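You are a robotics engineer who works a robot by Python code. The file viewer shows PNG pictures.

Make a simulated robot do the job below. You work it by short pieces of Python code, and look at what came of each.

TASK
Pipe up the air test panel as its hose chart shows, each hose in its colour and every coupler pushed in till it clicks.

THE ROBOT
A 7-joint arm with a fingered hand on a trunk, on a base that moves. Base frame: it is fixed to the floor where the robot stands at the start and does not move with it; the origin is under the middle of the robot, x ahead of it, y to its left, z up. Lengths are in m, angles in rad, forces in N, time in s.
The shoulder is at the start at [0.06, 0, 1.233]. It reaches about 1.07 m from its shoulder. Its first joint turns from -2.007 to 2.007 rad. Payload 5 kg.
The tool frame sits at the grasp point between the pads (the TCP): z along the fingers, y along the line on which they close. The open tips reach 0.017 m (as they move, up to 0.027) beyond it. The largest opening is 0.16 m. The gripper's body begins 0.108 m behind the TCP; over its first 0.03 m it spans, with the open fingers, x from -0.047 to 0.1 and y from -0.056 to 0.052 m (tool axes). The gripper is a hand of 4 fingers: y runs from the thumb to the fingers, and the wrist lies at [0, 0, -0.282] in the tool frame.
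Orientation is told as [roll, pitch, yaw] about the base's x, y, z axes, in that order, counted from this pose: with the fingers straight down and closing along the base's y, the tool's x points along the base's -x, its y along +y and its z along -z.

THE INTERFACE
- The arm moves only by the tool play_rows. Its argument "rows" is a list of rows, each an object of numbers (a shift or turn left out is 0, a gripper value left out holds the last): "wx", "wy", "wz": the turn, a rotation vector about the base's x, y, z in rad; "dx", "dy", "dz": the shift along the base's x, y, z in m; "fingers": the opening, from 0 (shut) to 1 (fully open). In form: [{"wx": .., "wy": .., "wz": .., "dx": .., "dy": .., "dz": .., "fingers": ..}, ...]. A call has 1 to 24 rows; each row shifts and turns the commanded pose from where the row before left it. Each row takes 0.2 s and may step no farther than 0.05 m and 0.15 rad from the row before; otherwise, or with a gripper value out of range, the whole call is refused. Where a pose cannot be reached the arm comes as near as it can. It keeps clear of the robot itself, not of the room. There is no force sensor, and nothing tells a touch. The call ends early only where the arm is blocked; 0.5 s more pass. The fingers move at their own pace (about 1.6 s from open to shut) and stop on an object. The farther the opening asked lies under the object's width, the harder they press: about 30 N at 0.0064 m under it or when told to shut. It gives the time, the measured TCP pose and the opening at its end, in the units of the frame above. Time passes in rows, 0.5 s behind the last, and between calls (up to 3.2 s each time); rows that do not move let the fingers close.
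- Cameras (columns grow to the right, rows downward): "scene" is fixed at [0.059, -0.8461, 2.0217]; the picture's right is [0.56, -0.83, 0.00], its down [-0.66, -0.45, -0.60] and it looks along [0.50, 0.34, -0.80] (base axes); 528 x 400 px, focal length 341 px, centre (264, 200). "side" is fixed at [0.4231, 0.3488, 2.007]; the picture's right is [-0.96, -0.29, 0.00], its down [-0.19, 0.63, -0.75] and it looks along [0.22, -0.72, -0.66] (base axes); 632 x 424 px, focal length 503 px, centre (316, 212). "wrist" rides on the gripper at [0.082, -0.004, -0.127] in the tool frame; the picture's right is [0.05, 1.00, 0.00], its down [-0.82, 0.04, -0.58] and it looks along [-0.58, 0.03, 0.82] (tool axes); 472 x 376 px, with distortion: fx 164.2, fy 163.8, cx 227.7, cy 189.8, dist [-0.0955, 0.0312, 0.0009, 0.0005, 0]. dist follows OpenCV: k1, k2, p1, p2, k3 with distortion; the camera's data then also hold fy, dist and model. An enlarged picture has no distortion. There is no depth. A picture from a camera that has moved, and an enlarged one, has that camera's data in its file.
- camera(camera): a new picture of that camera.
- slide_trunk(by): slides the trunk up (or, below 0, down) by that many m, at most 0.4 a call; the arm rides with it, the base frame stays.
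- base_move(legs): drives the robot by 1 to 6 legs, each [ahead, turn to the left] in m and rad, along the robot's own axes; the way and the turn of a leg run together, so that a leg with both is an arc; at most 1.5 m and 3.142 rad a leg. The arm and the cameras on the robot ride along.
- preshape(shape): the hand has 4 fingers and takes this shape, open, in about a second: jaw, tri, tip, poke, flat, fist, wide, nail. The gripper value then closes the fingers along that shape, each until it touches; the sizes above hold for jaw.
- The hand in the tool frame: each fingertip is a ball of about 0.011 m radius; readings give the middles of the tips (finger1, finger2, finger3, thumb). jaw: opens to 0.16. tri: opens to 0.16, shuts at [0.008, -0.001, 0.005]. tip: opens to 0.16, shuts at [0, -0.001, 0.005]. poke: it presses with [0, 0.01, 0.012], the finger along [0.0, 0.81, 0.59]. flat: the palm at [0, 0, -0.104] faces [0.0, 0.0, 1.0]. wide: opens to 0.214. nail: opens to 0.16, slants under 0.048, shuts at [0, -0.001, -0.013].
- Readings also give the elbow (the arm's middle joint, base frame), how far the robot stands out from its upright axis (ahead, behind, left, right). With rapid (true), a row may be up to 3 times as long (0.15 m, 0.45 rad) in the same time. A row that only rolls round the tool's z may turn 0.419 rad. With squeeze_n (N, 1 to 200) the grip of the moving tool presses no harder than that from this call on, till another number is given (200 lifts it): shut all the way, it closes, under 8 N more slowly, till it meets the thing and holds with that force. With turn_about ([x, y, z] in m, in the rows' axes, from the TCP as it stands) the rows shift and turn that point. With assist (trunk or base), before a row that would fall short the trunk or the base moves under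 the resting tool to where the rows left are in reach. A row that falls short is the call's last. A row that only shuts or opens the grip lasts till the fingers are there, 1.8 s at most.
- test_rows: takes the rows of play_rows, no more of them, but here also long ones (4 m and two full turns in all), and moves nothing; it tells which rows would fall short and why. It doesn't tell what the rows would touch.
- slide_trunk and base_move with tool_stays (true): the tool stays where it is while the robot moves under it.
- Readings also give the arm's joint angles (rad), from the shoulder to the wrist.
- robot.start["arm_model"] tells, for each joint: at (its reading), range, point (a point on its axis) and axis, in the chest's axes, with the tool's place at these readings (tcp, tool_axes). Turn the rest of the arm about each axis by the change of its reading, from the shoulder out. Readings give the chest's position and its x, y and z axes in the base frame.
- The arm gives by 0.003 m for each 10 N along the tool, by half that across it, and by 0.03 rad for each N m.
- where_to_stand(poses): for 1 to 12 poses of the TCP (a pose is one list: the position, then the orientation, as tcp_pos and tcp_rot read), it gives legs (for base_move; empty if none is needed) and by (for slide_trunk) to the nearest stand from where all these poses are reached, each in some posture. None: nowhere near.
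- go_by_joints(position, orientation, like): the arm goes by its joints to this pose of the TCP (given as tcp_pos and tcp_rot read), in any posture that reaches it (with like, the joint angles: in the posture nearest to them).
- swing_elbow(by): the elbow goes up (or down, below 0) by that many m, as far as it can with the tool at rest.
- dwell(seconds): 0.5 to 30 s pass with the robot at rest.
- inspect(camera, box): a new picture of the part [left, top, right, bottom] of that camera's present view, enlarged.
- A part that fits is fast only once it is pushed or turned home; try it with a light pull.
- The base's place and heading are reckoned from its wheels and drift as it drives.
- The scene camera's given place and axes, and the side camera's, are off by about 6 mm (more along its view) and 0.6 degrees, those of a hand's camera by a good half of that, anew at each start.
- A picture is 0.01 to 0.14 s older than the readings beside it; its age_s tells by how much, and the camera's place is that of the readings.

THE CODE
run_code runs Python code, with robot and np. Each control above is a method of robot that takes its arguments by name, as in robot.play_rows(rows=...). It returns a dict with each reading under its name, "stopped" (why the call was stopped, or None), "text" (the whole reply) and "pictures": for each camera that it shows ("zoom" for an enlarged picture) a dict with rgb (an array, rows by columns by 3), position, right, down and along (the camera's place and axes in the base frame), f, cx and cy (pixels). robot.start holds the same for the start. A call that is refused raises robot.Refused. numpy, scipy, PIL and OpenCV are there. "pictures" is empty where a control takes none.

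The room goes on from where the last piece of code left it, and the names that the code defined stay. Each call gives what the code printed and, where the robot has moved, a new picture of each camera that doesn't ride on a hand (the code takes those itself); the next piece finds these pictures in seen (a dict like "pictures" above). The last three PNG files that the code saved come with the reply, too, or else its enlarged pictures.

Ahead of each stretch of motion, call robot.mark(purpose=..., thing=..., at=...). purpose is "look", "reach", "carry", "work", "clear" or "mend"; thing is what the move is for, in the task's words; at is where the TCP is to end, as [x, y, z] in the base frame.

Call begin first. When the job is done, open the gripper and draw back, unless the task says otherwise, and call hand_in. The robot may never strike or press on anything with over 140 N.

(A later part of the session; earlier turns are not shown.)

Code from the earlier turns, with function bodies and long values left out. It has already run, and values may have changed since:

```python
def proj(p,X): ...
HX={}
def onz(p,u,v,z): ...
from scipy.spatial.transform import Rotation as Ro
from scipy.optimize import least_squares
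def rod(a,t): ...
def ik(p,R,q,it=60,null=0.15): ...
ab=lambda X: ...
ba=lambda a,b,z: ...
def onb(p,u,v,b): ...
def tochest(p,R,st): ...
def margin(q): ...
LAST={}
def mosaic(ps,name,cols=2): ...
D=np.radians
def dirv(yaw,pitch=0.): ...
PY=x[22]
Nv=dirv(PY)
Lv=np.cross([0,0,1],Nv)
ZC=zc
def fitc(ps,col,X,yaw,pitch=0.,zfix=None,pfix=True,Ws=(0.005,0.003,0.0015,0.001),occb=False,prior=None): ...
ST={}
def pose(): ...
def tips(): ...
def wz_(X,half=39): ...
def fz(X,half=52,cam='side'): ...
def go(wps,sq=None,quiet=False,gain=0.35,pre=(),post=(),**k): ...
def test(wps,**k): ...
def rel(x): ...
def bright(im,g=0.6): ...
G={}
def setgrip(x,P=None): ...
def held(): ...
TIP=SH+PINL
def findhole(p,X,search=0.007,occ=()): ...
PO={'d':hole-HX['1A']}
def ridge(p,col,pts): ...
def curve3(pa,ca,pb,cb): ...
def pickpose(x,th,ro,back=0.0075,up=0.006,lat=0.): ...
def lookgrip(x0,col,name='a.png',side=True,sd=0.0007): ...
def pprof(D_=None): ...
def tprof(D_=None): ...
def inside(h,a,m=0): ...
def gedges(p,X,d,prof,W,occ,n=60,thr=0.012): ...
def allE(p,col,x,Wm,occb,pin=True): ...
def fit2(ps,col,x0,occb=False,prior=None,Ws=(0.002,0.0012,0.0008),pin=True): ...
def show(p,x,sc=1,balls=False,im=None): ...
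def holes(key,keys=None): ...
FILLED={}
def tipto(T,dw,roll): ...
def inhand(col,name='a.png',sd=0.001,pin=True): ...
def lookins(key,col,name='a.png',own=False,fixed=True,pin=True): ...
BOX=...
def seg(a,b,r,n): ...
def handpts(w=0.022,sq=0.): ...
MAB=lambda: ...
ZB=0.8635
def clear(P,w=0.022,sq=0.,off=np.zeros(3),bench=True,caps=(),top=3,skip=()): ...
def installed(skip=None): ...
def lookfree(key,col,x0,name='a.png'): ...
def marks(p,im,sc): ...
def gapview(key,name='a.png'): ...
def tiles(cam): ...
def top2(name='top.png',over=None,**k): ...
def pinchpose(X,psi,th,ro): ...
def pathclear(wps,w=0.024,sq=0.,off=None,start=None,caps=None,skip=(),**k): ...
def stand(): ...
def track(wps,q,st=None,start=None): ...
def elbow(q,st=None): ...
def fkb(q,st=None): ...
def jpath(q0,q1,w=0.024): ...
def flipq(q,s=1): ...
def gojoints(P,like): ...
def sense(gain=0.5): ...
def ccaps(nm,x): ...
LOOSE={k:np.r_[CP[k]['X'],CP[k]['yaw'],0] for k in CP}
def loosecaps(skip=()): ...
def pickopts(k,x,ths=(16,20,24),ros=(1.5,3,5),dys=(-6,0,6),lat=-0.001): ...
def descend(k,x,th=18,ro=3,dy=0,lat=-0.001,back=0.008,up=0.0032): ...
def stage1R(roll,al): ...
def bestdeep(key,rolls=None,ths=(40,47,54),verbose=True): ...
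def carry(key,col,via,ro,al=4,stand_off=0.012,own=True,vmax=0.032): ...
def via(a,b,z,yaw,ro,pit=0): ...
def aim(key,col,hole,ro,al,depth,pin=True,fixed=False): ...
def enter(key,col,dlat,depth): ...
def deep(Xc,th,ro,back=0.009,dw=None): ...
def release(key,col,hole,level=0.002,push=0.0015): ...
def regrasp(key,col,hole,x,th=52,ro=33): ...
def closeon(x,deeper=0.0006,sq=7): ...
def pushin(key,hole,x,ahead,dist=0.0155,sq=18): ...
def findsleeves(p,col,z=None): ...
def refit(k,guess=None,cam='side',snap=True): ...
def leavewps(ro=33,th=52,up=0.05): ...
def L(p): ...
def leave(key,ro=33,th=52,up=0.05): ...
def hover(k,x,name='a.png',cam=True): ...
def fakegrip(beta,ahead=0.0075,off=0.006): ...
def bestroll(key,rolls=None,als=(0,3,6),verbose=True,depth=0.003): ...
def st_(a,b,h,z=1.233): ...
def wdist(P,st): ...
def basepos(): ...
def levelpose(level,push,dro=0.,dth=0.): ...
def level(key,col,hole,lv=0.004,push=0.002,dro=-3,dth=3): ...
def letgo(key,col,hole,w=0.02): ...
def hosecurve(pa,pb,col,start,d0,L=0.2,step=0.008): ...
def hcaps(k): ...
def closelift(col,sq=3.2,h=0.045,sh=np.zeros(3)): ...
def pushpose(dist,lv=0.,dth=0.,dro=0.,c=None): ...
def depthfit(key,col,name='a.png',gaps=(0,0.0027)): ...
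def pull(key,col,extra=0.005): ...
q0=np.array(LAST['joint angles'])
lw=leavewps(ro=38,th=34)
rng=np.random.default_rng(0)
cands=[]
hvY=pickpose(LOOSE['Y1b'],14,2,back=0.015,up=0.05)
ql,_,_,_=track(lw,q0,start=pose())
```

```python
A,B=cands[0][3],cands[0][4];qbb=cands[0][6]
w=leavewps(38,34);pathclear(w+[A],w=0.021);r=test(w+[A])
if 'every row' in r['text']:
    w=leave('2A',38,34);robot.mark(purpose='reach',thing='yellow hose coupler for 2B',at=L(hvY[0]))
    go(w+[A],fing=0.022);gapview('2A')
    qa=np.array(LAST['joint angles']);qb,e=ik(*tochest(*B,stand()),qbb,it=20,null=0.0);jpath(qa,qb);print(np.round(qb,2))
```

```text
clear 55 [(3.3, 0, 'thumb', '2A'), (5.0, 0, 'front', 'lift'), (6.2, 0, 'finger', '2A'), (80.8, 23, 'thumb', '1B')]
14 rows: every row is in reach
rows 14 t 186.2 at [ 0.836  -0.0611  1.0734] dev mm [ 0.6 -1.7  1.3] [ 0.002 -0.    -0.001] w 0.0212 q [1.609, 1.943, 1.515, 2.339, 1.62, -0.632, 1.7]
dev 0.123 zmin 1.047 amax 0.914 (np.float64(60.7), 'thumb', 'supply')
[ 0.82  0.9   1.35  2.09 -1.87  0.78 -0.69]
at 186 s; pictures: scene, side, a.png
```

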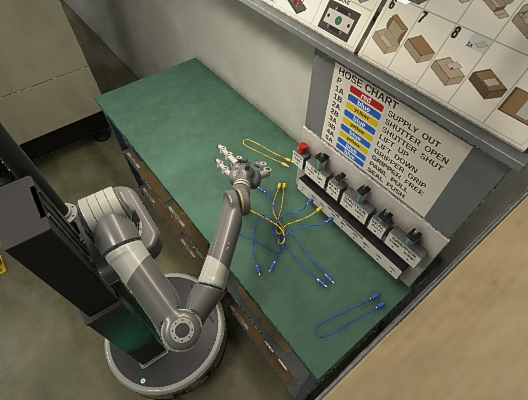

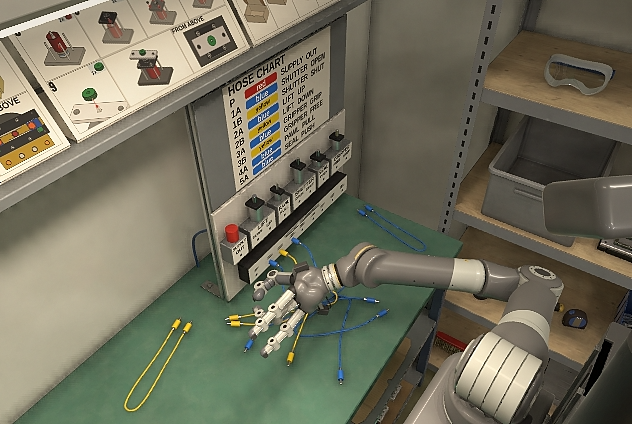

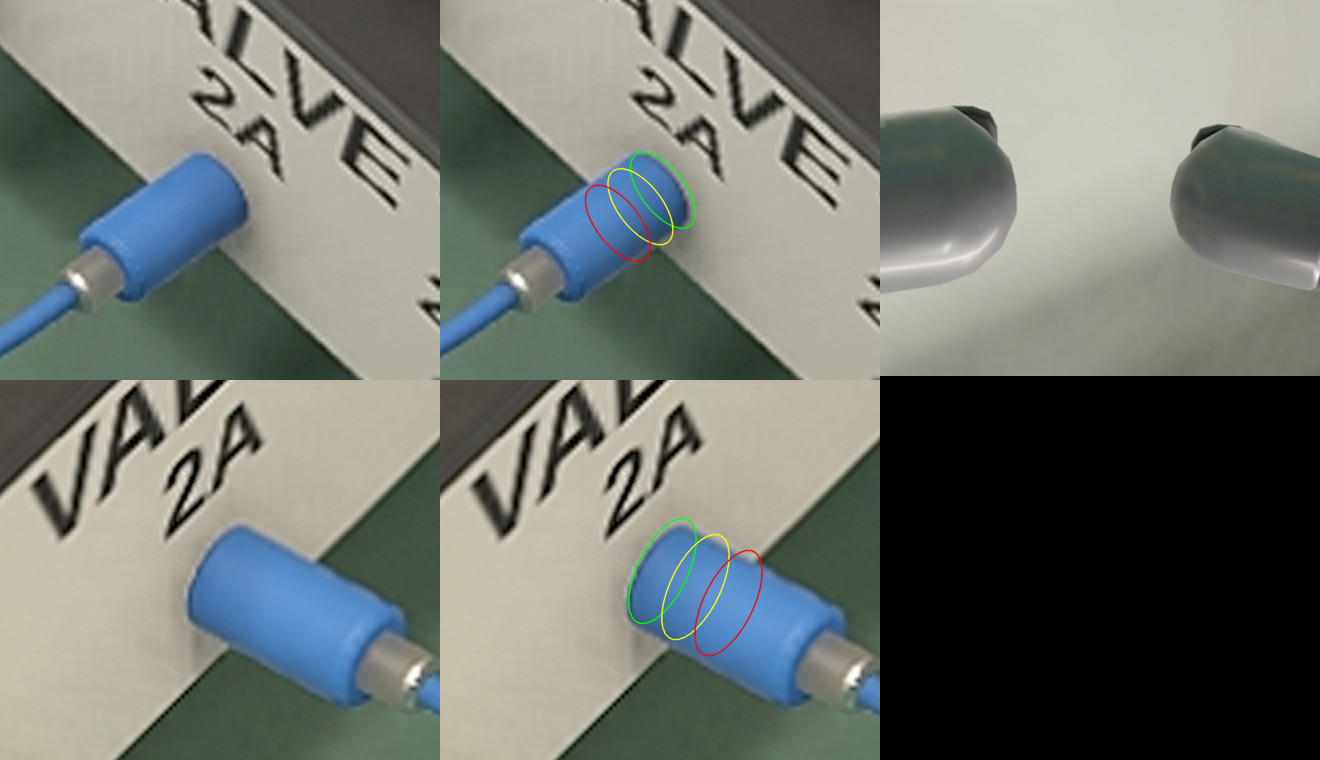

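```python
def seat(keys=None,name='a.png'):
    ims=[]
    for k in keys or FILLED:
        col=FILLED[k];X=HX[k]-0.012*Nv;ps=[fz(X,44,'scene'),fz(X,52,'side')];o=[]
        for pp in(ps,ps[:1],ps[1:]):
            pr=lambda y:np.r_[((y[:3]-X)@Lv)/0.0004,(y[2]-X[2])/0.0004,(y[3]-PY)/0.01,y[4]/0.01]
            try:
                x,n,e=fitc(pp,col,X,PY,0,pfix=False,prior=pr,Ws=(0.003,0.0015,0.001));o.append((round(-1000*float((x[:3]-X)@Nv),1),n,round(e,2)))
            except ValueError: o.append(None)
        print(k,o)
        for p_ in ps:
            u,v=proj(p_,X).astype(int);im=bright(show(p_,np.r_[X,PY,0],4),.7);ims.append(im[4*v-130:4*v+130,4*u-160:4*u+160])
    mosaic(ims,name,min(6,len(ims)))
seat()
```

```text
1A [(0.3, 154, 0.36), (0.3, 76, 0.25), (0.2, 78, 0.41)]
1B [(0.0, 155, 0.63), (0.1, 77, 0.38), (-0.2, 78, 0.59)]
2A [(0.3, 154, 0.25), (0.5, 77, 0.22), (0.2, 77, 0.25)]
at 186 s; pictures: a.png
```

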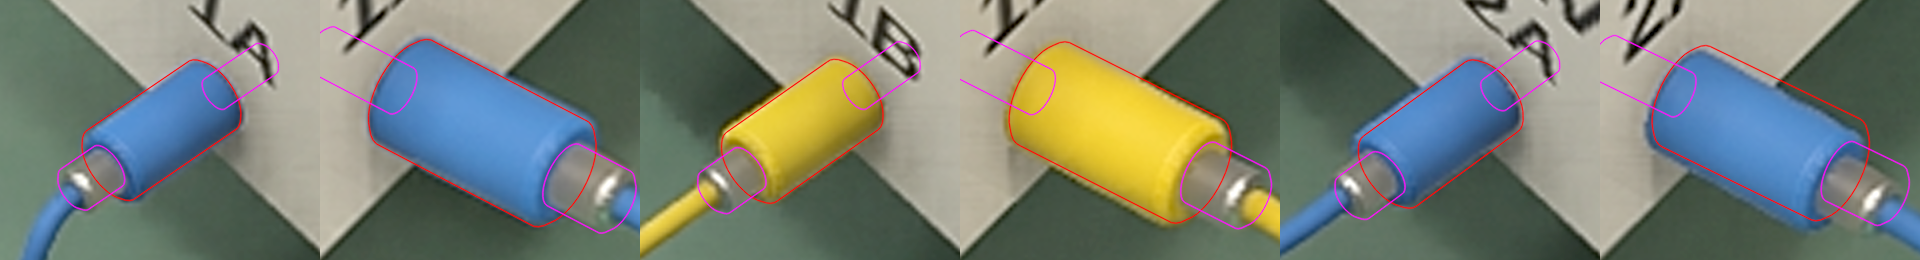

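```python
r=gojoints(B,qb)
x=LOOSE['Y1b'];hvY=pickpose(x,14,3,back=0.012,up=0.05)
mid=pinchpose(ba(1.0,0.03,1.01),-40,32,4)
pathclear([mid,hvY],w=0.022);r=test([mid,hvY])
if 'every row' in r['text']:
    go([mid,hvY],fing=0.022,post=[{}]);x,im=hover('Y1b',x)
    w=robot.camera(camera='wrist')['pictures']['wrist'];q=wz_(ba(1.1,-0.35,0.9),60)
    mosaic([im,bright(w['rgb'],.6),bright(q['rgb'],.5)],'a.png',3)
```

```text
t 192.9 at [0.9137 0.0375 1.0763] dev [ 0.4 -1.  -1.4] q [0.806, 0.857, 1.309, 2.089, -1.843, 0.721, -0.663] elbow [ 0.53 -0.29  1.48]
clear 41 [(23.2, 40, 'front', 'wall'), (42.1, 40, 'rear', 'wall'), (46.8, 40, 'thumb', 'bench'), (105.6, 5, 'thumb', 'supply')]
14 rows: every row is in reach
rows 15 t 196.1 at [ 1.0487 -0.0096  0.9073] dev mm [ 0.1 -0.9 -0.6] [ 0.004  0.    -0.004] w 0.0212 q [0.164, 1.349, 0.977, 0.995, -1.723, 1.485, -0.072]
hover fit [ 1.0506 -0.017   0.8719] -76.2 76 0.35 shift [1.5 1.4 1.3]
at 196 s; pictures: scene, side, a.png
```

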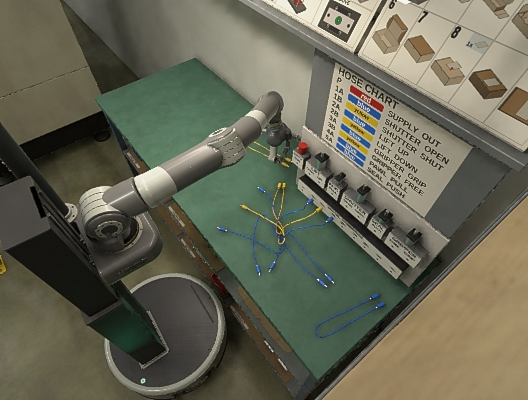

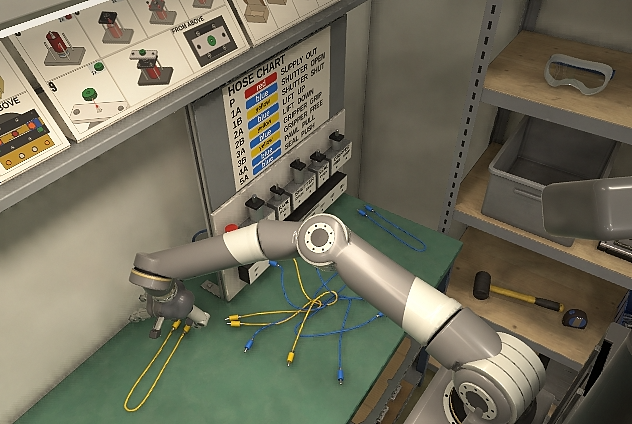

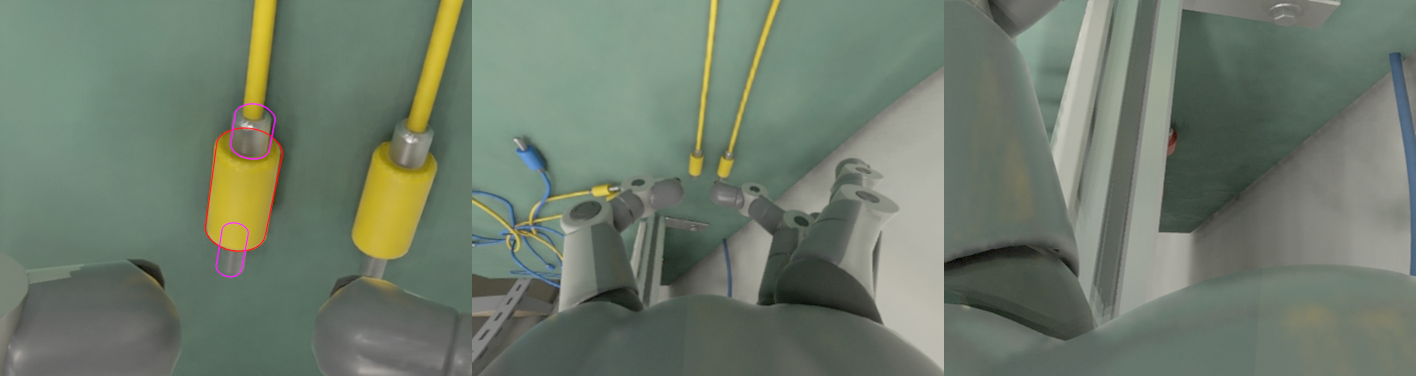

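```python
qb1=q
for nm,(u,v),z_ in(('red',(229,142),ZC),('foot far',(370,30),0.867),('foot near',(394,3),0.867),('foot',(240,12),0.867),('pipe base',(452,55),ZB),('wall',(440,70),ZB),('wall2',(300,195),ZB),('corner',(245,232),ZB)):
    print(nm,ab(onz(qb1,u,v,z_)))
print('cam',ab(qb1['position']))
for u,v in((238,20),(225,150),(210,270),(207,20),(172,290),(172,20),(120,290),(138,20),(100,230)):
    print((u,v),ab(onb(qb1,u,v,-0.14)))
q2=wz_(ba(1.085,-0.39,0.872),20);q3=wz_(ba(1.08,-0.15,0.87),45);s=fz(ba(1.1,-0.16,0.95),52)
mosaic([bright(q2['rgb'],.45),bright(q3['rgb'],.55),bright(s['rgb'],.6)],'a.png',3)
```

```text
red [ 1.0941 -0.3755  0.8707]
foot far [ 1.1261 -0.1783  0.867 ]
foot near [ 1.1259 -0.1468  0.867 ]
foot [ 1.0552 -0.1797  0.867 ]
pipe base [ 1.1898 -0.2005  0.8635]
wall [ 1.1936 -0.223   0.8635]
wall2 [ 1.2067 -0.5527  0.8635]
corner [ 1.1978 -0.7493  0.8635]
cam [1.0038 0.0919 1.0111]
(238, 20) [ 1.0472 -0.14    0.8919]
(225, 150) [ 1.0474 -0.14    0.9443]
(210, 270) [ 1.0466 -0.14    0.9815]
(207, 20) [ 1.0342 -0.14    0.8939]
(172, 290) [ 1.0353 -0.14    0.9869]
(172, 20) [ 1.0203 -0.14    0.8961]
(120, 290) [ 1.0197 -0.14    0.9869]
(138, 20) [ 1.0074 -0.14    0.8981]
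(100, 230) [ 1.0102 -0.14    0.971 ]
at 196 s; pictures: a.png
```

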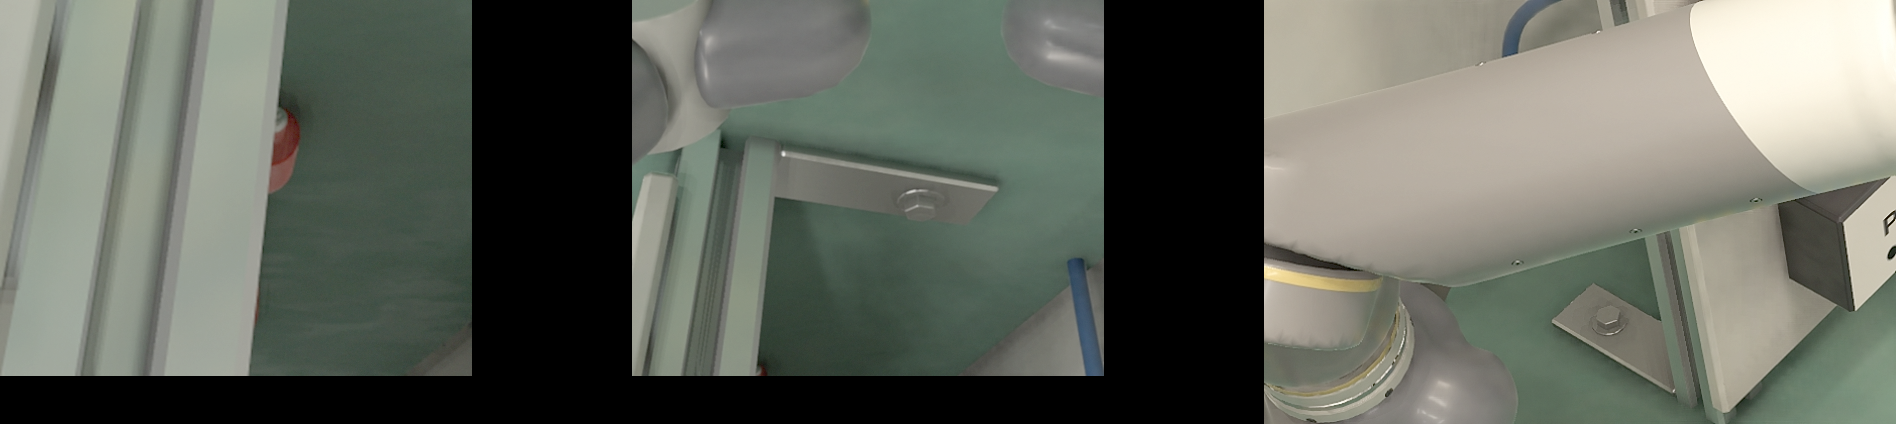

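```python
BOX['post']=(1.019,1.049,-0.178,-0.146,0.86,1.5);BOX['foot']=(1.049,1.127,-0.179,-0.146,0.86,0.868);BOX['bolt']=(1.09,1.115,-0.174,-0.150,0.86,0.877)
BOX['plate']=(1.0112,1.0192,-0.7314,-0.1394,0.88,1.5);BOX['wall']=(1.2,1.4,-2,2,0,2)
def descend(k,x,th=10,ro=2,dy=0,lat=-0.0005,back=0.008,up=0.0028,slide=0.,w=0.022):
    y=x.copy();y[3]+=D(dy);col=k[0].lower()
    if slide: wps=[pickpose(y,th,ro+0.5,back+slide,0.014,lat)+(0.02,),pickpose(y,th,ro+0.5,back+slide-0.002,0.0068,lat)+(0.008,),pickpose(y,th,ro,back+0.002,0.0062,lat)+(0.007,),pickpose(y,th,ro,back,up,lat)+(0.004,)]
    else: wps=[pickpose(y,th,ro,back,0.016,lat)+(0.02,),pickpose(y,th,ro,back,up,lat)+(0.006,)]
    go(wps,gain=0.0,fing=w)
    q=wz_(x[:3],60);x2,n,e=fitc([q],col,x[:3]-ST['dev'][0],x[3],occb=True);print('rel',rel(x2),'yaw',round(np.degrees(x2[3]-PY),1),n,round(e,2),LAST['fingertips'])
    setgrip(x2);return x2,bright(show(q,x2,1,False),.55)
xY=x.copy();xY[3]=PY+D(-74.5);xY[2]=0.8712
x2,im=descend('Y1b',xY,th=11,ro=2,slide=0.02);s=fz(x[:3],52);mosaic([im,bright(s['rgb'],.75)],'a.png',2)
```

```text
rows 8 t 198.0 at [ 1.051  -0.0113  0.8606] dev mm [-1.2 -0.5  0.5] [-0.001 -0.001  0.   ] w 0.0223 q [0.134, 1.438, 0.958, 0.887, -1.679, 1.459, -0.066]
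rel [ 8.1  1.1 -3.4] yaw -74.6 75 0.47 [[0.03, 0.1239, -0.0155], [-0.0005, 0.0226, -0.0117], [-0.03, 0.1256, -0.0145], [0.0, -0.0236, -0.0142]]
at 198 s; pictures: scene, side, a.png
```

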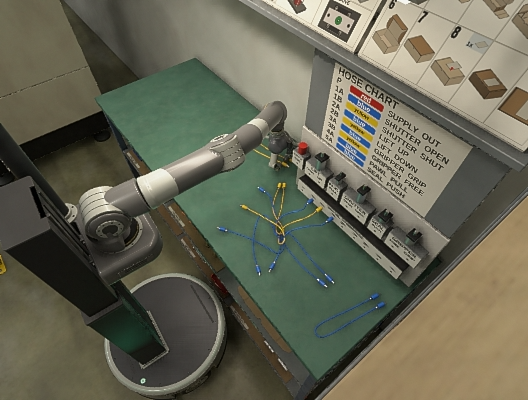

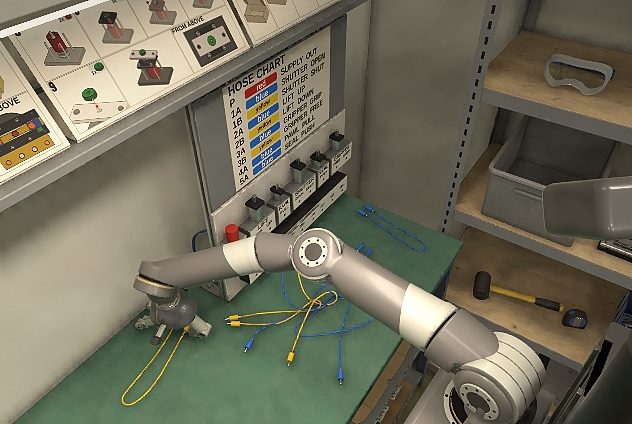

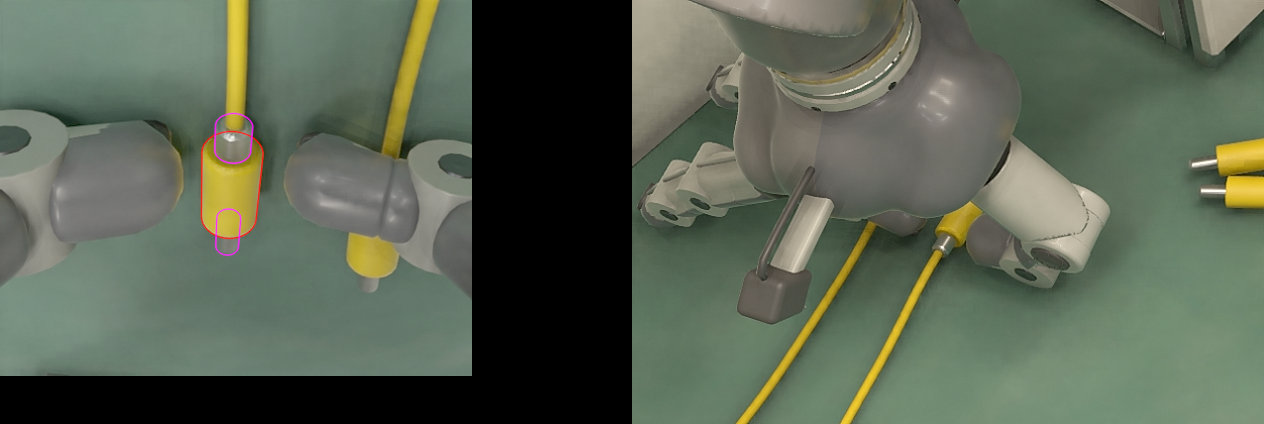

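```python
def closelift(col,sq=3.2,h=0.045,sh=np.zeros(3),down=0.):
    p,R=pose();G['c'][1]=-0.0015;G['d'][1]=0;G['d']/=np.linalg.norm(G['d']);G['c'][2]=-0.006
    pre=([dict(dz=-down)] if down else [])+[dict(fingers=0.0)];ST['cmd']=(p-[0,0,down],R)
    go([(p+[0,0,0.016],R,0.007),(p+[0,0,h]+sh,R,0.011)],pre=pre,sq=sq,gain=0.2)
    print(LAST['fingertips'])
    if LAST['width']<0.002: print('EMPTY');return None,bright(wz_(held()[:3],60)['rgb'],.55)
    x,q=inhand(col);return x,bright(show(q,x),.55)
robot.mark(purpose='carry',thing='yellow hose coupler to socket 2B',at=L(HX['2B']-0.04*Nv))
x,im=closelift('y',h=0.04,down=0.001);s=fz(held()[:3],52);mosaic([im,bright(s['rgb'],.75)],'a.png',2)
```

```text
rows 9 t 201.2 at [ 1.051  -0.0116  0.9007] dev mm [-0.  -1.3  0.4] [-0.002  0.     0.001] w 0.008 q [0.15, 1.381, 0.977, 0.913, -1.677, 1.513, -0.093]
[[0.0299, 0.1109, -0.004], [0.0002, 0.0133, -0.011], [-0.0296, 0.1102, -0.005], [0.0, -0.0178, -0.0132]]
in hand [-9.1 -1.9 -8.3] ahead 10.0 offset 3.4 beta 12.0 yaw -74.3 pitch -1.0 {'s': (33, 0.9), 'p': (31, 0.2), 't': (20, 0.9)} w 0.008
at 201 s; pictures: scene, side, a.png
```

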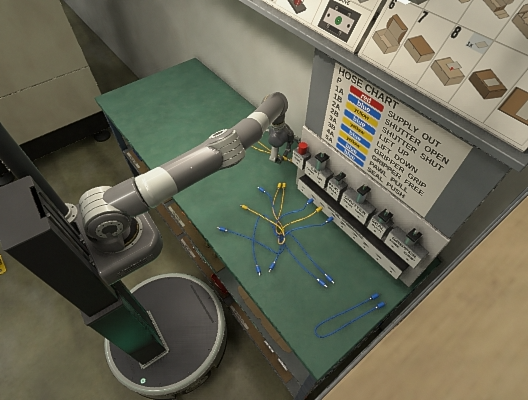

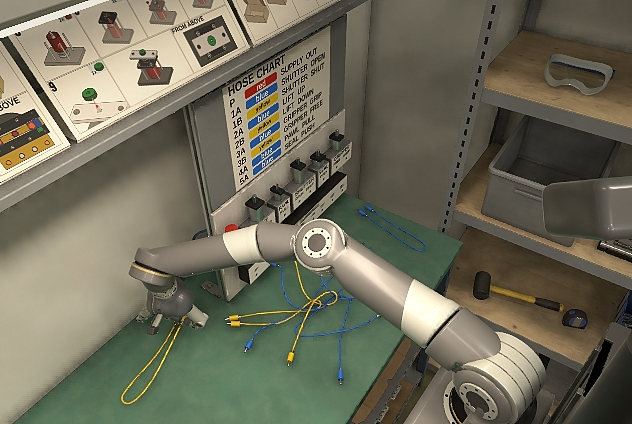

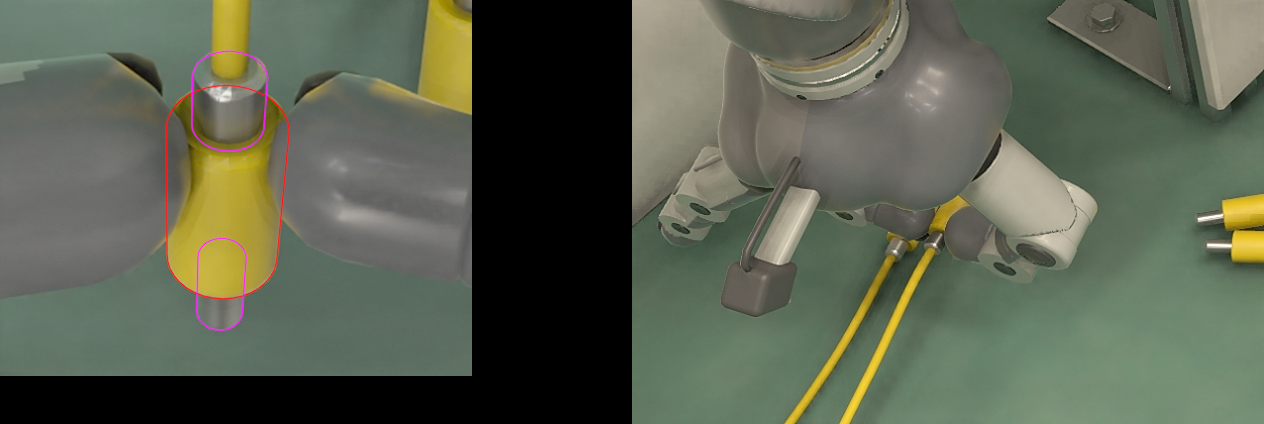

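```python
def bestroll(key,rolls=None,als=(0,3,6),verbose=True,depth=0.003,states=((0.008,0.6),(0.019,0))):
    upper=HX[key][2]>1.0;rolls=rolls if rolls is not None else (range(-56,-17,2) if upper else range(18,50,2));out=[]
    for al in als:
        best=None
        for ro in rolls:
            P=tipto(HX[key]+depth*Nv,stage1R(D(ro),D(al)),D(ro));c=min(clear(P,w,s,caps=installed(key),top=1)[0] for w,s in states)
            if best is None or c[0]>best[1][0]: best=(ro,c)
        out.append((al,)+best)
    if verbose: print(key,[(a,r,float(c[0]),c[1],c[2]) for a,r,c in out])
    return out
o=bestroll('2B',als=(0,3,6),depth=0.007,states=((0.008,0.6),(0.008,1.15)));al,ro=3,o[1][1]
V=[via(0.97,-0.02,0.965,-62,3),via(0.85,-0.12,1.0,-40,8),via(0.80,-0.30,1.01,-18,18),via(0.84,-0.42,0.985,-5,30,2)]
res_=carry('2B','y',V,ro,al,vmax=0.034,stand_off=0.010)
```

```text
2B [(0, 44, 1.2, 'front', 'shutter'), (3, 46, 2.6, 'front', 'shutter'), (6, 46, 4.7, 'front', 'terminal')]
clear 86 [(11.8, 85, 'front', 'pawl'), (14.0, 85, 'front', 'shutter'), (22.6, 85, 'palm', 'terminal'), (28.1, 84, 'front', 'terminal')]
23 rows: every row is in reach
rows 24 t 206.5 at [ 0.9276 -0.4323  0.9391] dev mm [ 0.2 -0.  -0.5] [-0.001  0.002  0.002] w 0.0076 q [0.916, 1.648, 1.276, 0.41, -1.164, 1.96, -2.74]
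elbow [ 0.55 -0.38  1.19]
holes [('3A', 0.97), ('3B', 0.31), ('4A', 0.3), ('2B', 0.68)] err 0.02 off [-0.3 -2.8 -1.3]
in hand [-11.3  -2.4  -6.6] ahead 11.8 offset 6.1 beta 4.7 yaw -8.5 pitch 6.0 {'s': (36, 0.4), 'p': (36, 0.2), 't': (19, 0.3)} w 0.0076
tip from hole [-5.5 -1.4 -0.3] centre [-29.1   2.1  -2.8]
at 206 s; pictures: scene, side, a.png
```

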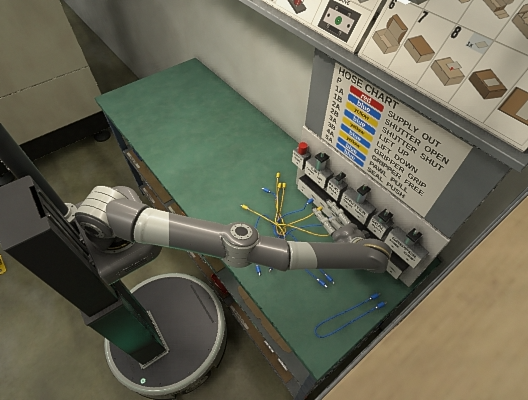

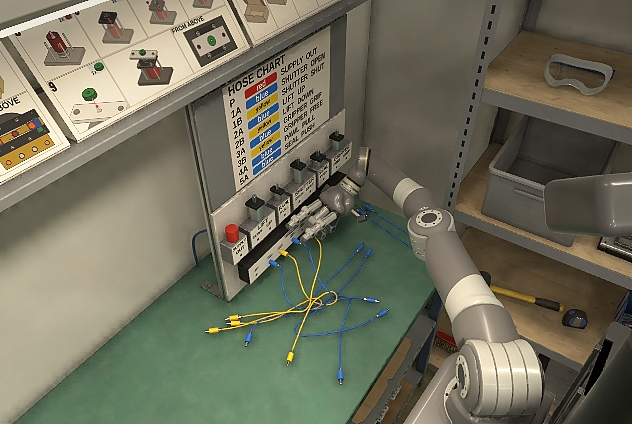

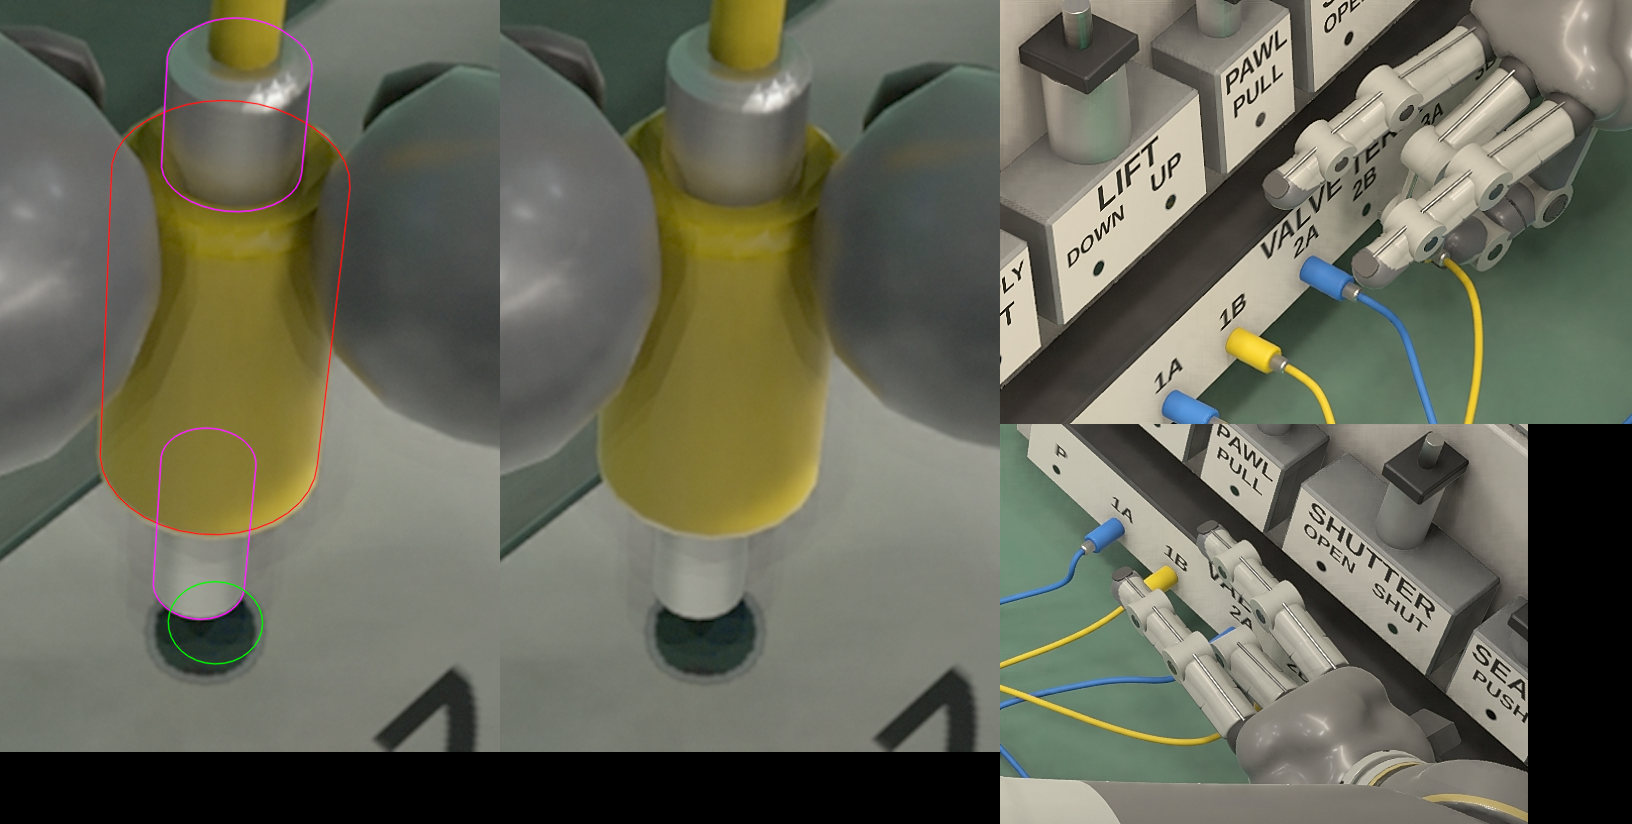

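```python
def holes(key,keys=None,smin=0.62,show_=False):
    row=[k for k in HX if k!=key and np.linalg.norm(HX[k]-HX[key])<0.235 and k not in FILLED]+([key] if keys=='self' else [])
    obs=[];w=ST['w'];base=PO['d'].copy()
    for k in row:
        d=HX[k]-np.array(w['position']);zz_=d@np.array(w['along'])
        if zz_<0.03 or abs(d@np.array(w['right'])/zz_)>1.5 or abs(d@np.array(w['down'])/zz_)>0.72: continue
        q=wz_(HX[k]);X,r,s=findhole(q,HX[k]+base);obs.append((q,k,X,s))
    ob=[(q,k,proj(q,X),s) for q,k,X,s in obs if s>=(smin if k==key else 0.8)]
    if not ob: print('no holes');return HX[key]+base
    c0=np.array(ob[0][0]['position']);T=lambda y,X:c0+Ro.from_rotvec(y[3:]).apply(X+base-c0)+y[:3]
    f=lambda y:np.concatenate([(proj(q,T(y,HX[k]))-uv)/0.7 for q,k,uv,s in ob]+[y[:3]/0.003,y[3:]/0.004])
    s_=least_squares(f,np.zeros(6),x_scale=1e-3,loss='soft_l1');hole=T(s_.x,HX[key]);PO['d']=hole-HX[key]
    print('holes',[(k,round(float(s),2)) for _,k,_,s in obs],'err',round(float(np.abs(s_.fun[:-6]).max()*0.7),2),'off',np.round(1000*ab(PO['d']),1));return hole
PO['d']=ba(0.002,-0.0027,-0.0018)
x,hole,tip=lookins('2B','y',own=True,fixed=False)
```

```text
holes [('DOWN', 0.2), ('UP', 0.16), ('PULL', 0.13), ('OPEN', 0.2), ('P', 1.0), ('3A', 0.97), ('3B', 0.31), ('2B', 0.68)] err 0.13 off [ 2.6 -2.7 -2.3]
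in hand [-11.2  -2.4  -6.7] ahead 11.8 offset 6.1 beta 4.6 yaw -8.6 pitch 6.0 {'s': (36, 0.3), 'p': (37, 0.3), 't': (20, 0.5)} w 0.0076
tip from hole [-8.4 -1.6  0.8] centre [-32.    2.   -1.7]
at 206 s; pictures: a.png
```

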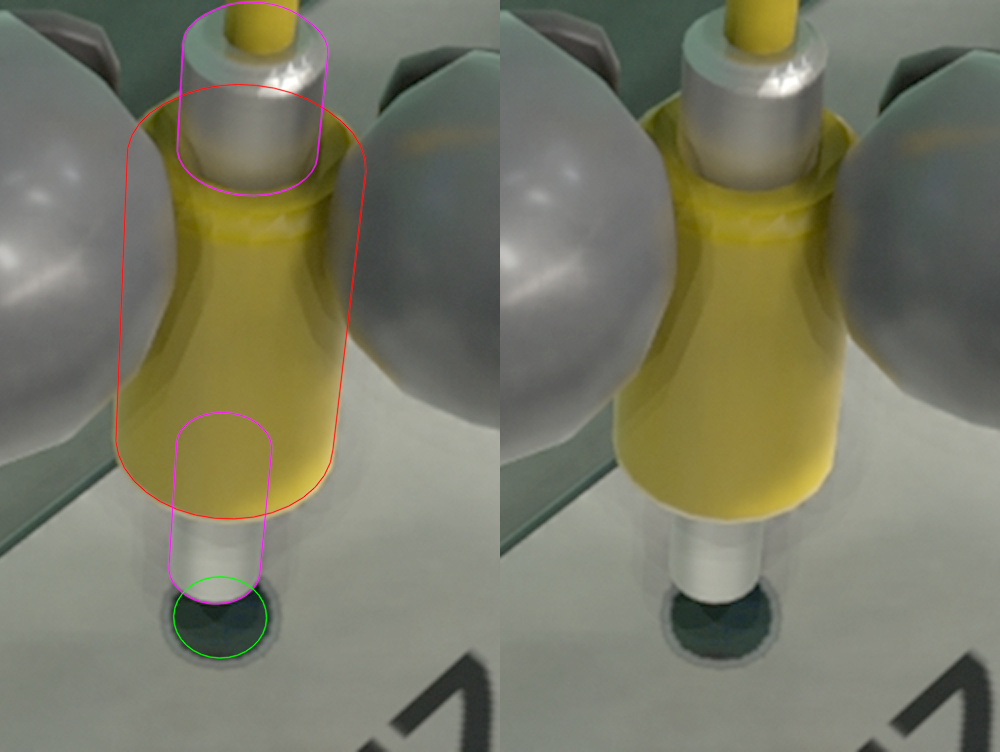

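```python
o=bestroll('2B',als=(6,8,10));al,ro=8,37
P=tipto(hole+0.003*Nv,stage1R(D(ro),D(al)),D(ro));r=test([P])
if 'every row' in r['text']:
    robot.mark(purpose='work',thing='yellow hose coupler into socket 2B',at=L(P[0]+0.009*Nv))
    x,hole,tip=aim('2B','y',hole,ro,al,-0.001)
```

```text
2B [(6, 36, 5.7, 'front', 'shutter'), (8, 36, 6.7, 'front', 'terminal'), (10, 38, 6.9, 'front', 'pawl')]
2 rows: every row is in reach
[(np.float64(8.2), 'front', 'terminal'), (np.float64(12.1), 'front', 'shutter')] [(np.float64(9.2), 'front', 'pawl')]
rows 4 t 207.7 at [ 0.9344 -0.4336  0.937 ] dev mm [ 0.4 -0.6  1. ] [ 0.    -0.005  0.001] w 0.0076 q [0.958, 1.581, 1.255, 0.59, -1.192, 1.792, -2.627]
holes [('DOWN', 0.59), ('UP', 0.17), ('PULL', 0.19), ('P', 1.0), ('3A', 0.92), ('3B', 0.15)] err 0.02 off [ 2.8 -2.8 -3.9]
in hand [-11.   -2.4  -6.8] ahead 11.6 offset 5.9 beta 5.1 yaw -4.9 pitch 5.7 {'s': (35, 0.5), 'p': (37, 0.2), 't': (21, 0.5)} w 0.0076
tip from hole [-1.5 -0.   1.4] centre [-25.3   2.   -1. ]
at 208 s; pictures: scene, side, a.png
```

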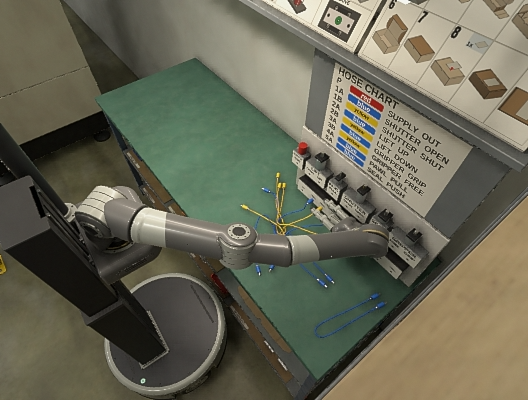

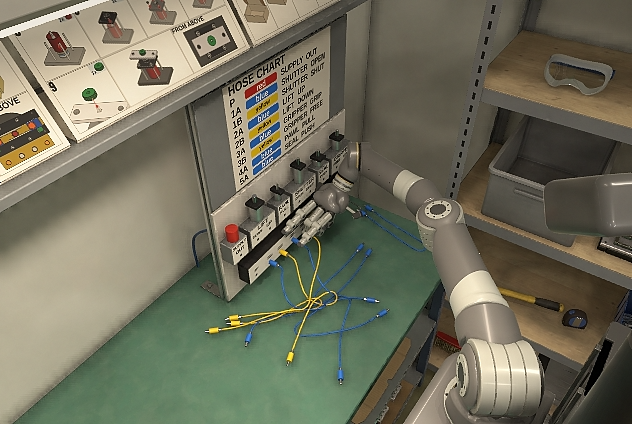

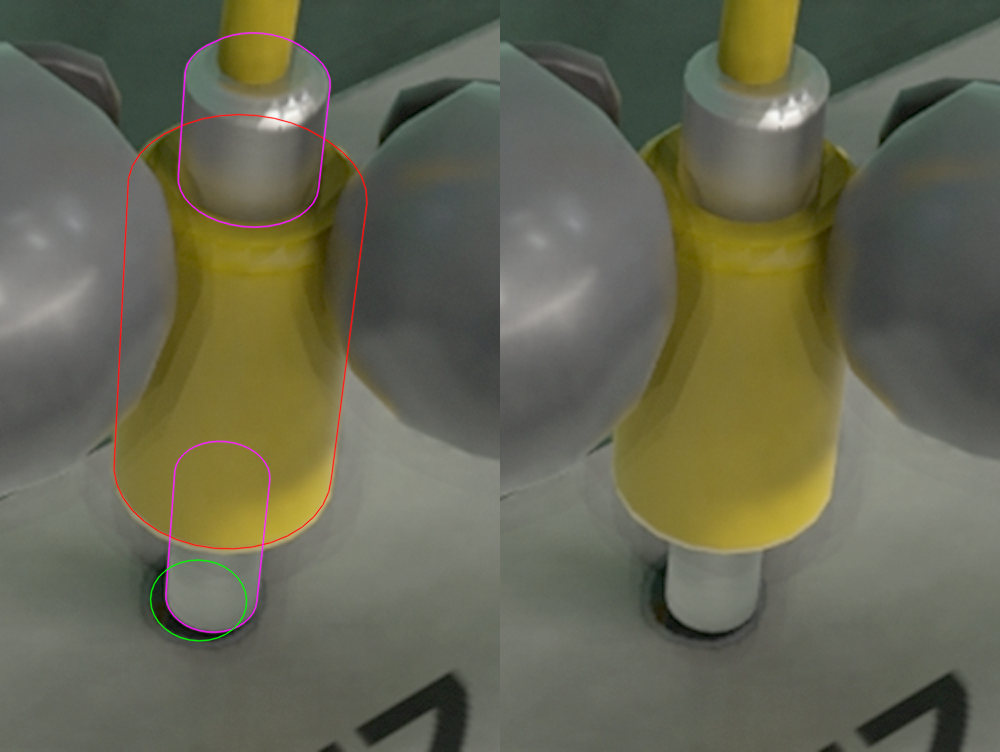

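```python
p,R=pose();up=np.cross(Nv,R[:,1]);up/=np.linalg.norm(up);yv=np.cross(up,Nv)
x,hole,tip=enter('2B','y',-0.0004*yv-0.0008*up,0.0038)
```

```text
rows 3 t 208.5 at [ 0.9382 -0.4335  0.9362] dev mm [-1.4 -0.2  0. ] [ 0.001 -0.006  0.001] w 0.0076 q [0.942, 1.585, 1.251, 0.564, -1.192, 1.801, -2.639]
holes [('DOWN', 0.93), ('UP', 0.62), ('PULL', 0.2), ('P', 1.0), ('3A', 0.97), ('3B', 0.14)] err 3.86 off [ 3.9 -2.3 -2.9]
in hand [-11.1  -2.1  -6.7] ahead 11.6 offset 6.2 beta 4.1 yaw -4.6 pitch 7.3 {'s': (35, 0.5), 't': (19, 0.3)} w 0.0076
tip from hole [1.3 0.1 0.2] centre [-22.5   2.   -2.8]
at 209 s; pictures: scene, side, a.png
```

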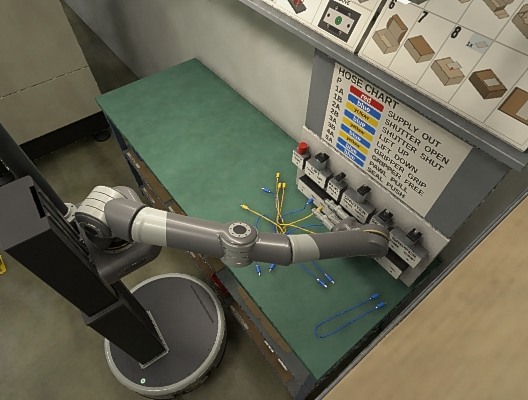

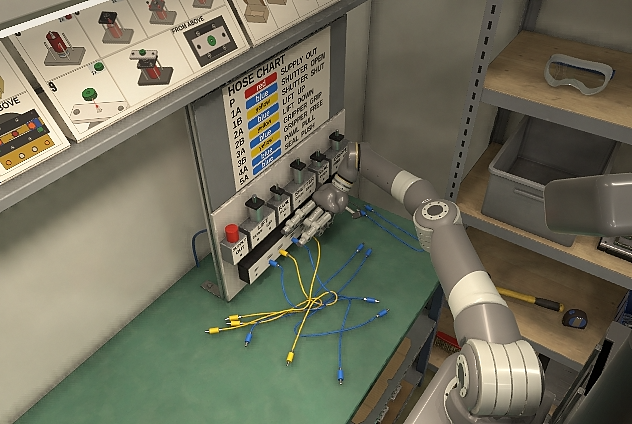

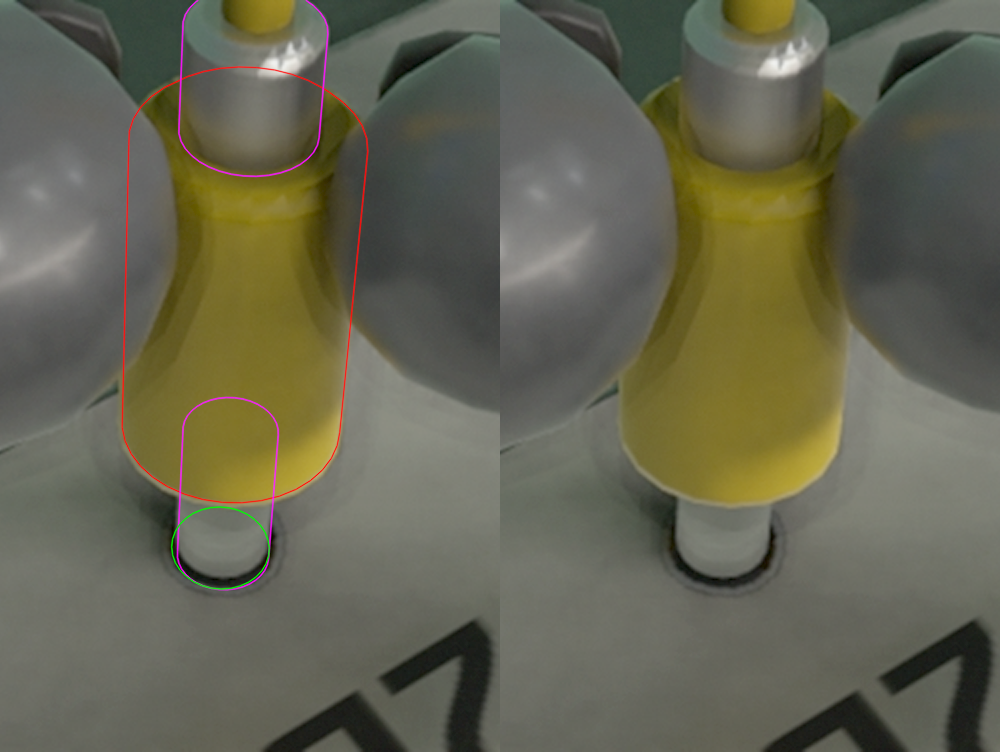

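```python
def chain(P,dist,lv=0.,dth=0.,dro=0.,c=None):
    p,R=P;up=np.cross(Nv,R[:,1]);up/=np.linalg.norm(up);c0=p+R@np.array([0,-0.002,-0.0105]);ca=c0 if c is None else c
    M=rod(R[:,1],-D(dth));p1=c0+M@(p-c0);M2=rod(Nv,D(dro));return ca+M2@(p1-ca)+dist*Nv+lv*up,M2@M@R
def cl(P,w,s,key,top=2): return [(float(a),b,c) for a,b,c in clear(P,w,s,PO['d'],caps=installed(key),top=top)]
P1=chain(pose(),0.001,0.0038,10,2,hole);P2=chain(P1,0.006,0.0006,6,1,hole);P3=chain(P2,0.005,0,8,0,hole)
print(cl(P1,0.008,0.6,'2B'),cl(P1,0.008,1.15,'2B'),cl(P2,0.008,1.15,'2B'),cl(P3,0.008,1.15,'2B'))
go([P1+(0.0015,)],gain=0,ease=False,wmax=0.06)
d=hole+0.002*Nv-(held()[:3]);print(LAST['fingertips'])
x0=np.r_[hole-0.0225*Nv+[0,0,-0.0005],PY,D(2)];setgrip(x0);x,hole,tip=lookins('2B','y',fixed=False,pin=False)
```

```text
[(10.7, 'front', 'pawl'), (14.8, 'front', 'shutter')] [(1.4, 'front', 'terminal'), (15.2, 'front', 'shutter')] [(5.8, 'front', 'terminal'), (13.9, 'front', 'pawl')] [(9.5, 'front', 'terminal'), (11.4, 'thumb', 'terminal')]
rows 4 t 209.8 at [ 0.941  -0.4357  0.94  ] dev mm [-1.4  0.1  0.9] [ 0.    -0.005  0.001] w 0.0062 q [1.143, 1.635, 1.405, 0.86, -1.168, 1.525, -2.435]
[[0.0302, 0.1107, -0.0035], [-0.0005, 0.0123, -0.0121], [-0.0296, 0.1102, -0.005], [0.0, -0.0178, -0.0132]]
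holes [('DOWN', 1.0), ('UP', 0.2), ('PULL', 0.18), ('P', 1.0), ('3A', 0.94), ('3B', 0.13)] err 1.18 off [ 3.7 -2.9 -3.1]
in hand [-7.1 -2.4 -2.4] ahead 9.7 offset 9.3 beta 14.0 yaw -4.8 pitch 7.2 {'s': (29, 0.7), 't': (19, 0.4)} w 0.0062
tip from hole [0.5 0.4 0.5] centre [-23.2   2.4  -2.5]
at 210 s; pictures: scene, side, a.png
```

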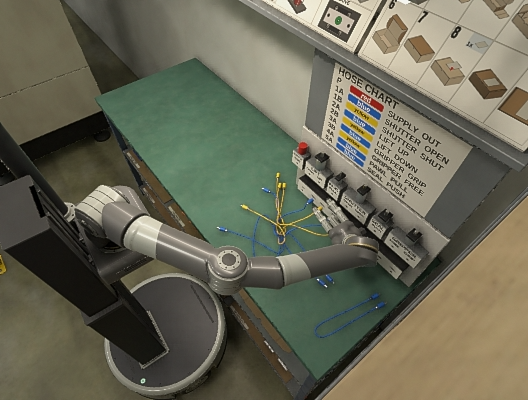

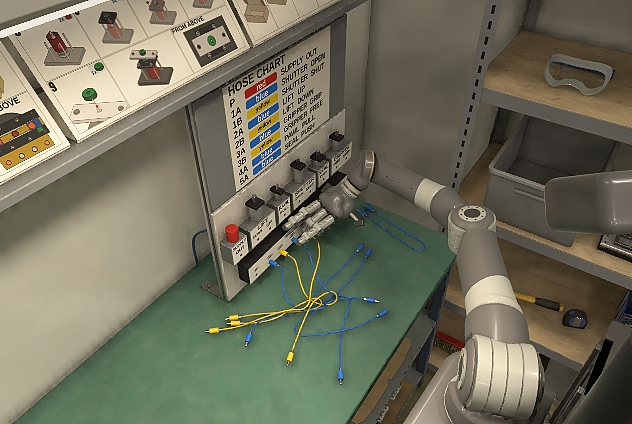

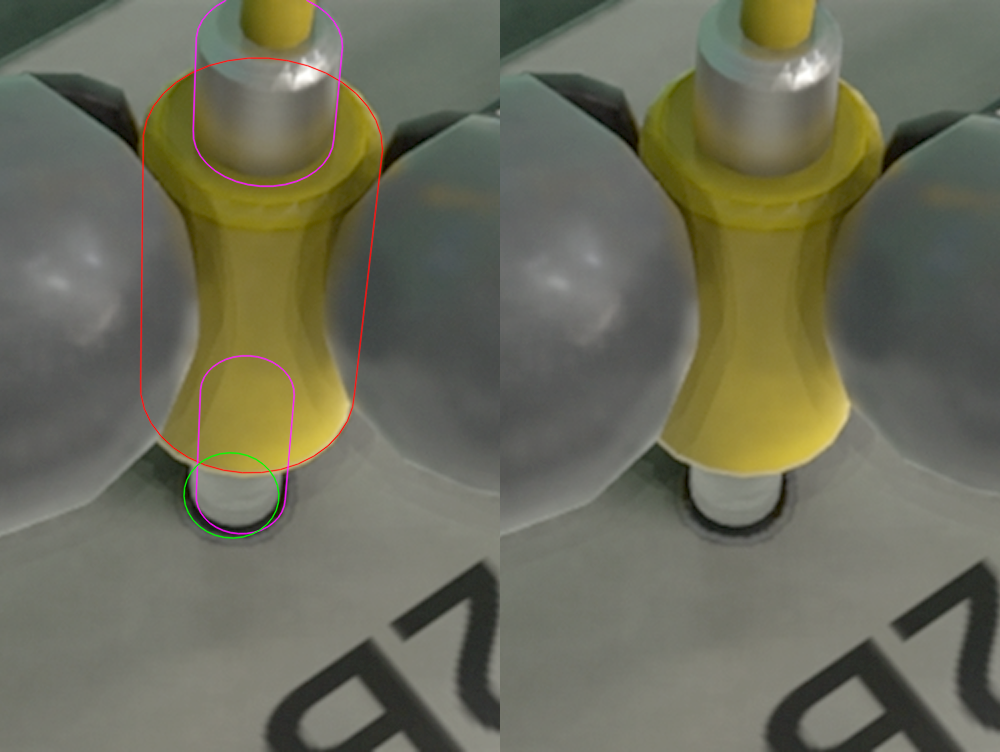

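```python
def about(P,c,dal=0.,dro=0.,dist=0.,dyaw=0.):
    p,R=P;M=rod(Nv,D(dro))@rod(R[:,1],-D(dal));return c+M@(p-c)+dist*Nv,M@R
for dro in(0,2,4,6):
    P1=about(pose(),hole,-6.5,dro,0.001);P2=about(P1,hole,0,0,0.006)
    print(dro,cl(P1,0.006,0.6,'2B'),cl(P2,0.006,1.15,'2B'),cl(P2,0.019,0,'2B'),round(wdist(P2,stand()),3))
```

```text
0 [(6.5, 'front', 'shutter'), (7.7, 'front', 'pawl')] [(1.3, 'front', 'terminal'), (2.9, 'front', 'shutter')] [(-3.5, 'front', 'pawl'), (0.3, 'front', 'shutter')] 0.772
2 [(5.9, 'front', 'pawl'), (6.2, 'front', 'shutter')] [(2.5, 'front', 'shutter'), (4.0, 'front', 'terminal')] [(-5.3, 'front', 'pawl'), (0.1, 'front', 'shutter')] 0.777
4 [(4.3, 'front', 'pawl'), (6.0, 'front', 'shutter')] [(2.1, 'front', 'shutter'), (6.6, 'front', 'terminal')] [(-6.6, 'front', 'pawl'), (-1.2, 'front', 'shutter')] 0.783
6 [(3.2, 'front', 'pawl'), (5.1, 'front', 'shutter')] [(1.9, 'front', 'shutter'), (9.1, 'front', 'terminal')] [(-8.8, 'front', 'pawl'), (-1.6, 'front', 'shutter')] 0.788
at 210 s; pictures: none, as the robot has not moved
```

```python
x0=held();tipc=x0[:3]+TIP*dirv(x0[3],x0[4])
P1=about(pose(),tipc,-6,0,0.0012)
go([P1+(0.0015,)],gain=0,ease=False,wmax=0.04);x,hole,tip=lookins('2B','y',fixed=False,pin=False)
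```

```text
rows 3 t 210.8 at [ 0.9414 -0.4377  0.9424] dev mm [-0.2 -1.   1.2] [-0.002 -0.006  0.   ] w 0.0063 q [1.004, 1.609, 1.337, 0.627, -1.197, 1.737, -2.59]
holes [('DOWN', 0.78), ('UP', 0.15), ('PULL', 0.18), ('P', 1.0), ('3A', 0.95), ('3B', 0.02)] err 0.01 off [ 3.2 -2.1 -3.4]
in hand [-5.8 -2.3 -1.9] ahead 8.4 offset 10.1 beta 13.7 yaw -1.1 pitch 2.9 {'s': (30, 0.3), 't': (20, 0.5)} w 0.0063
tip from hole [1.  0.1 0.4] centre [-23.    0.5  -0.8]
at 211 s; pictures: scene, side, a.png
```

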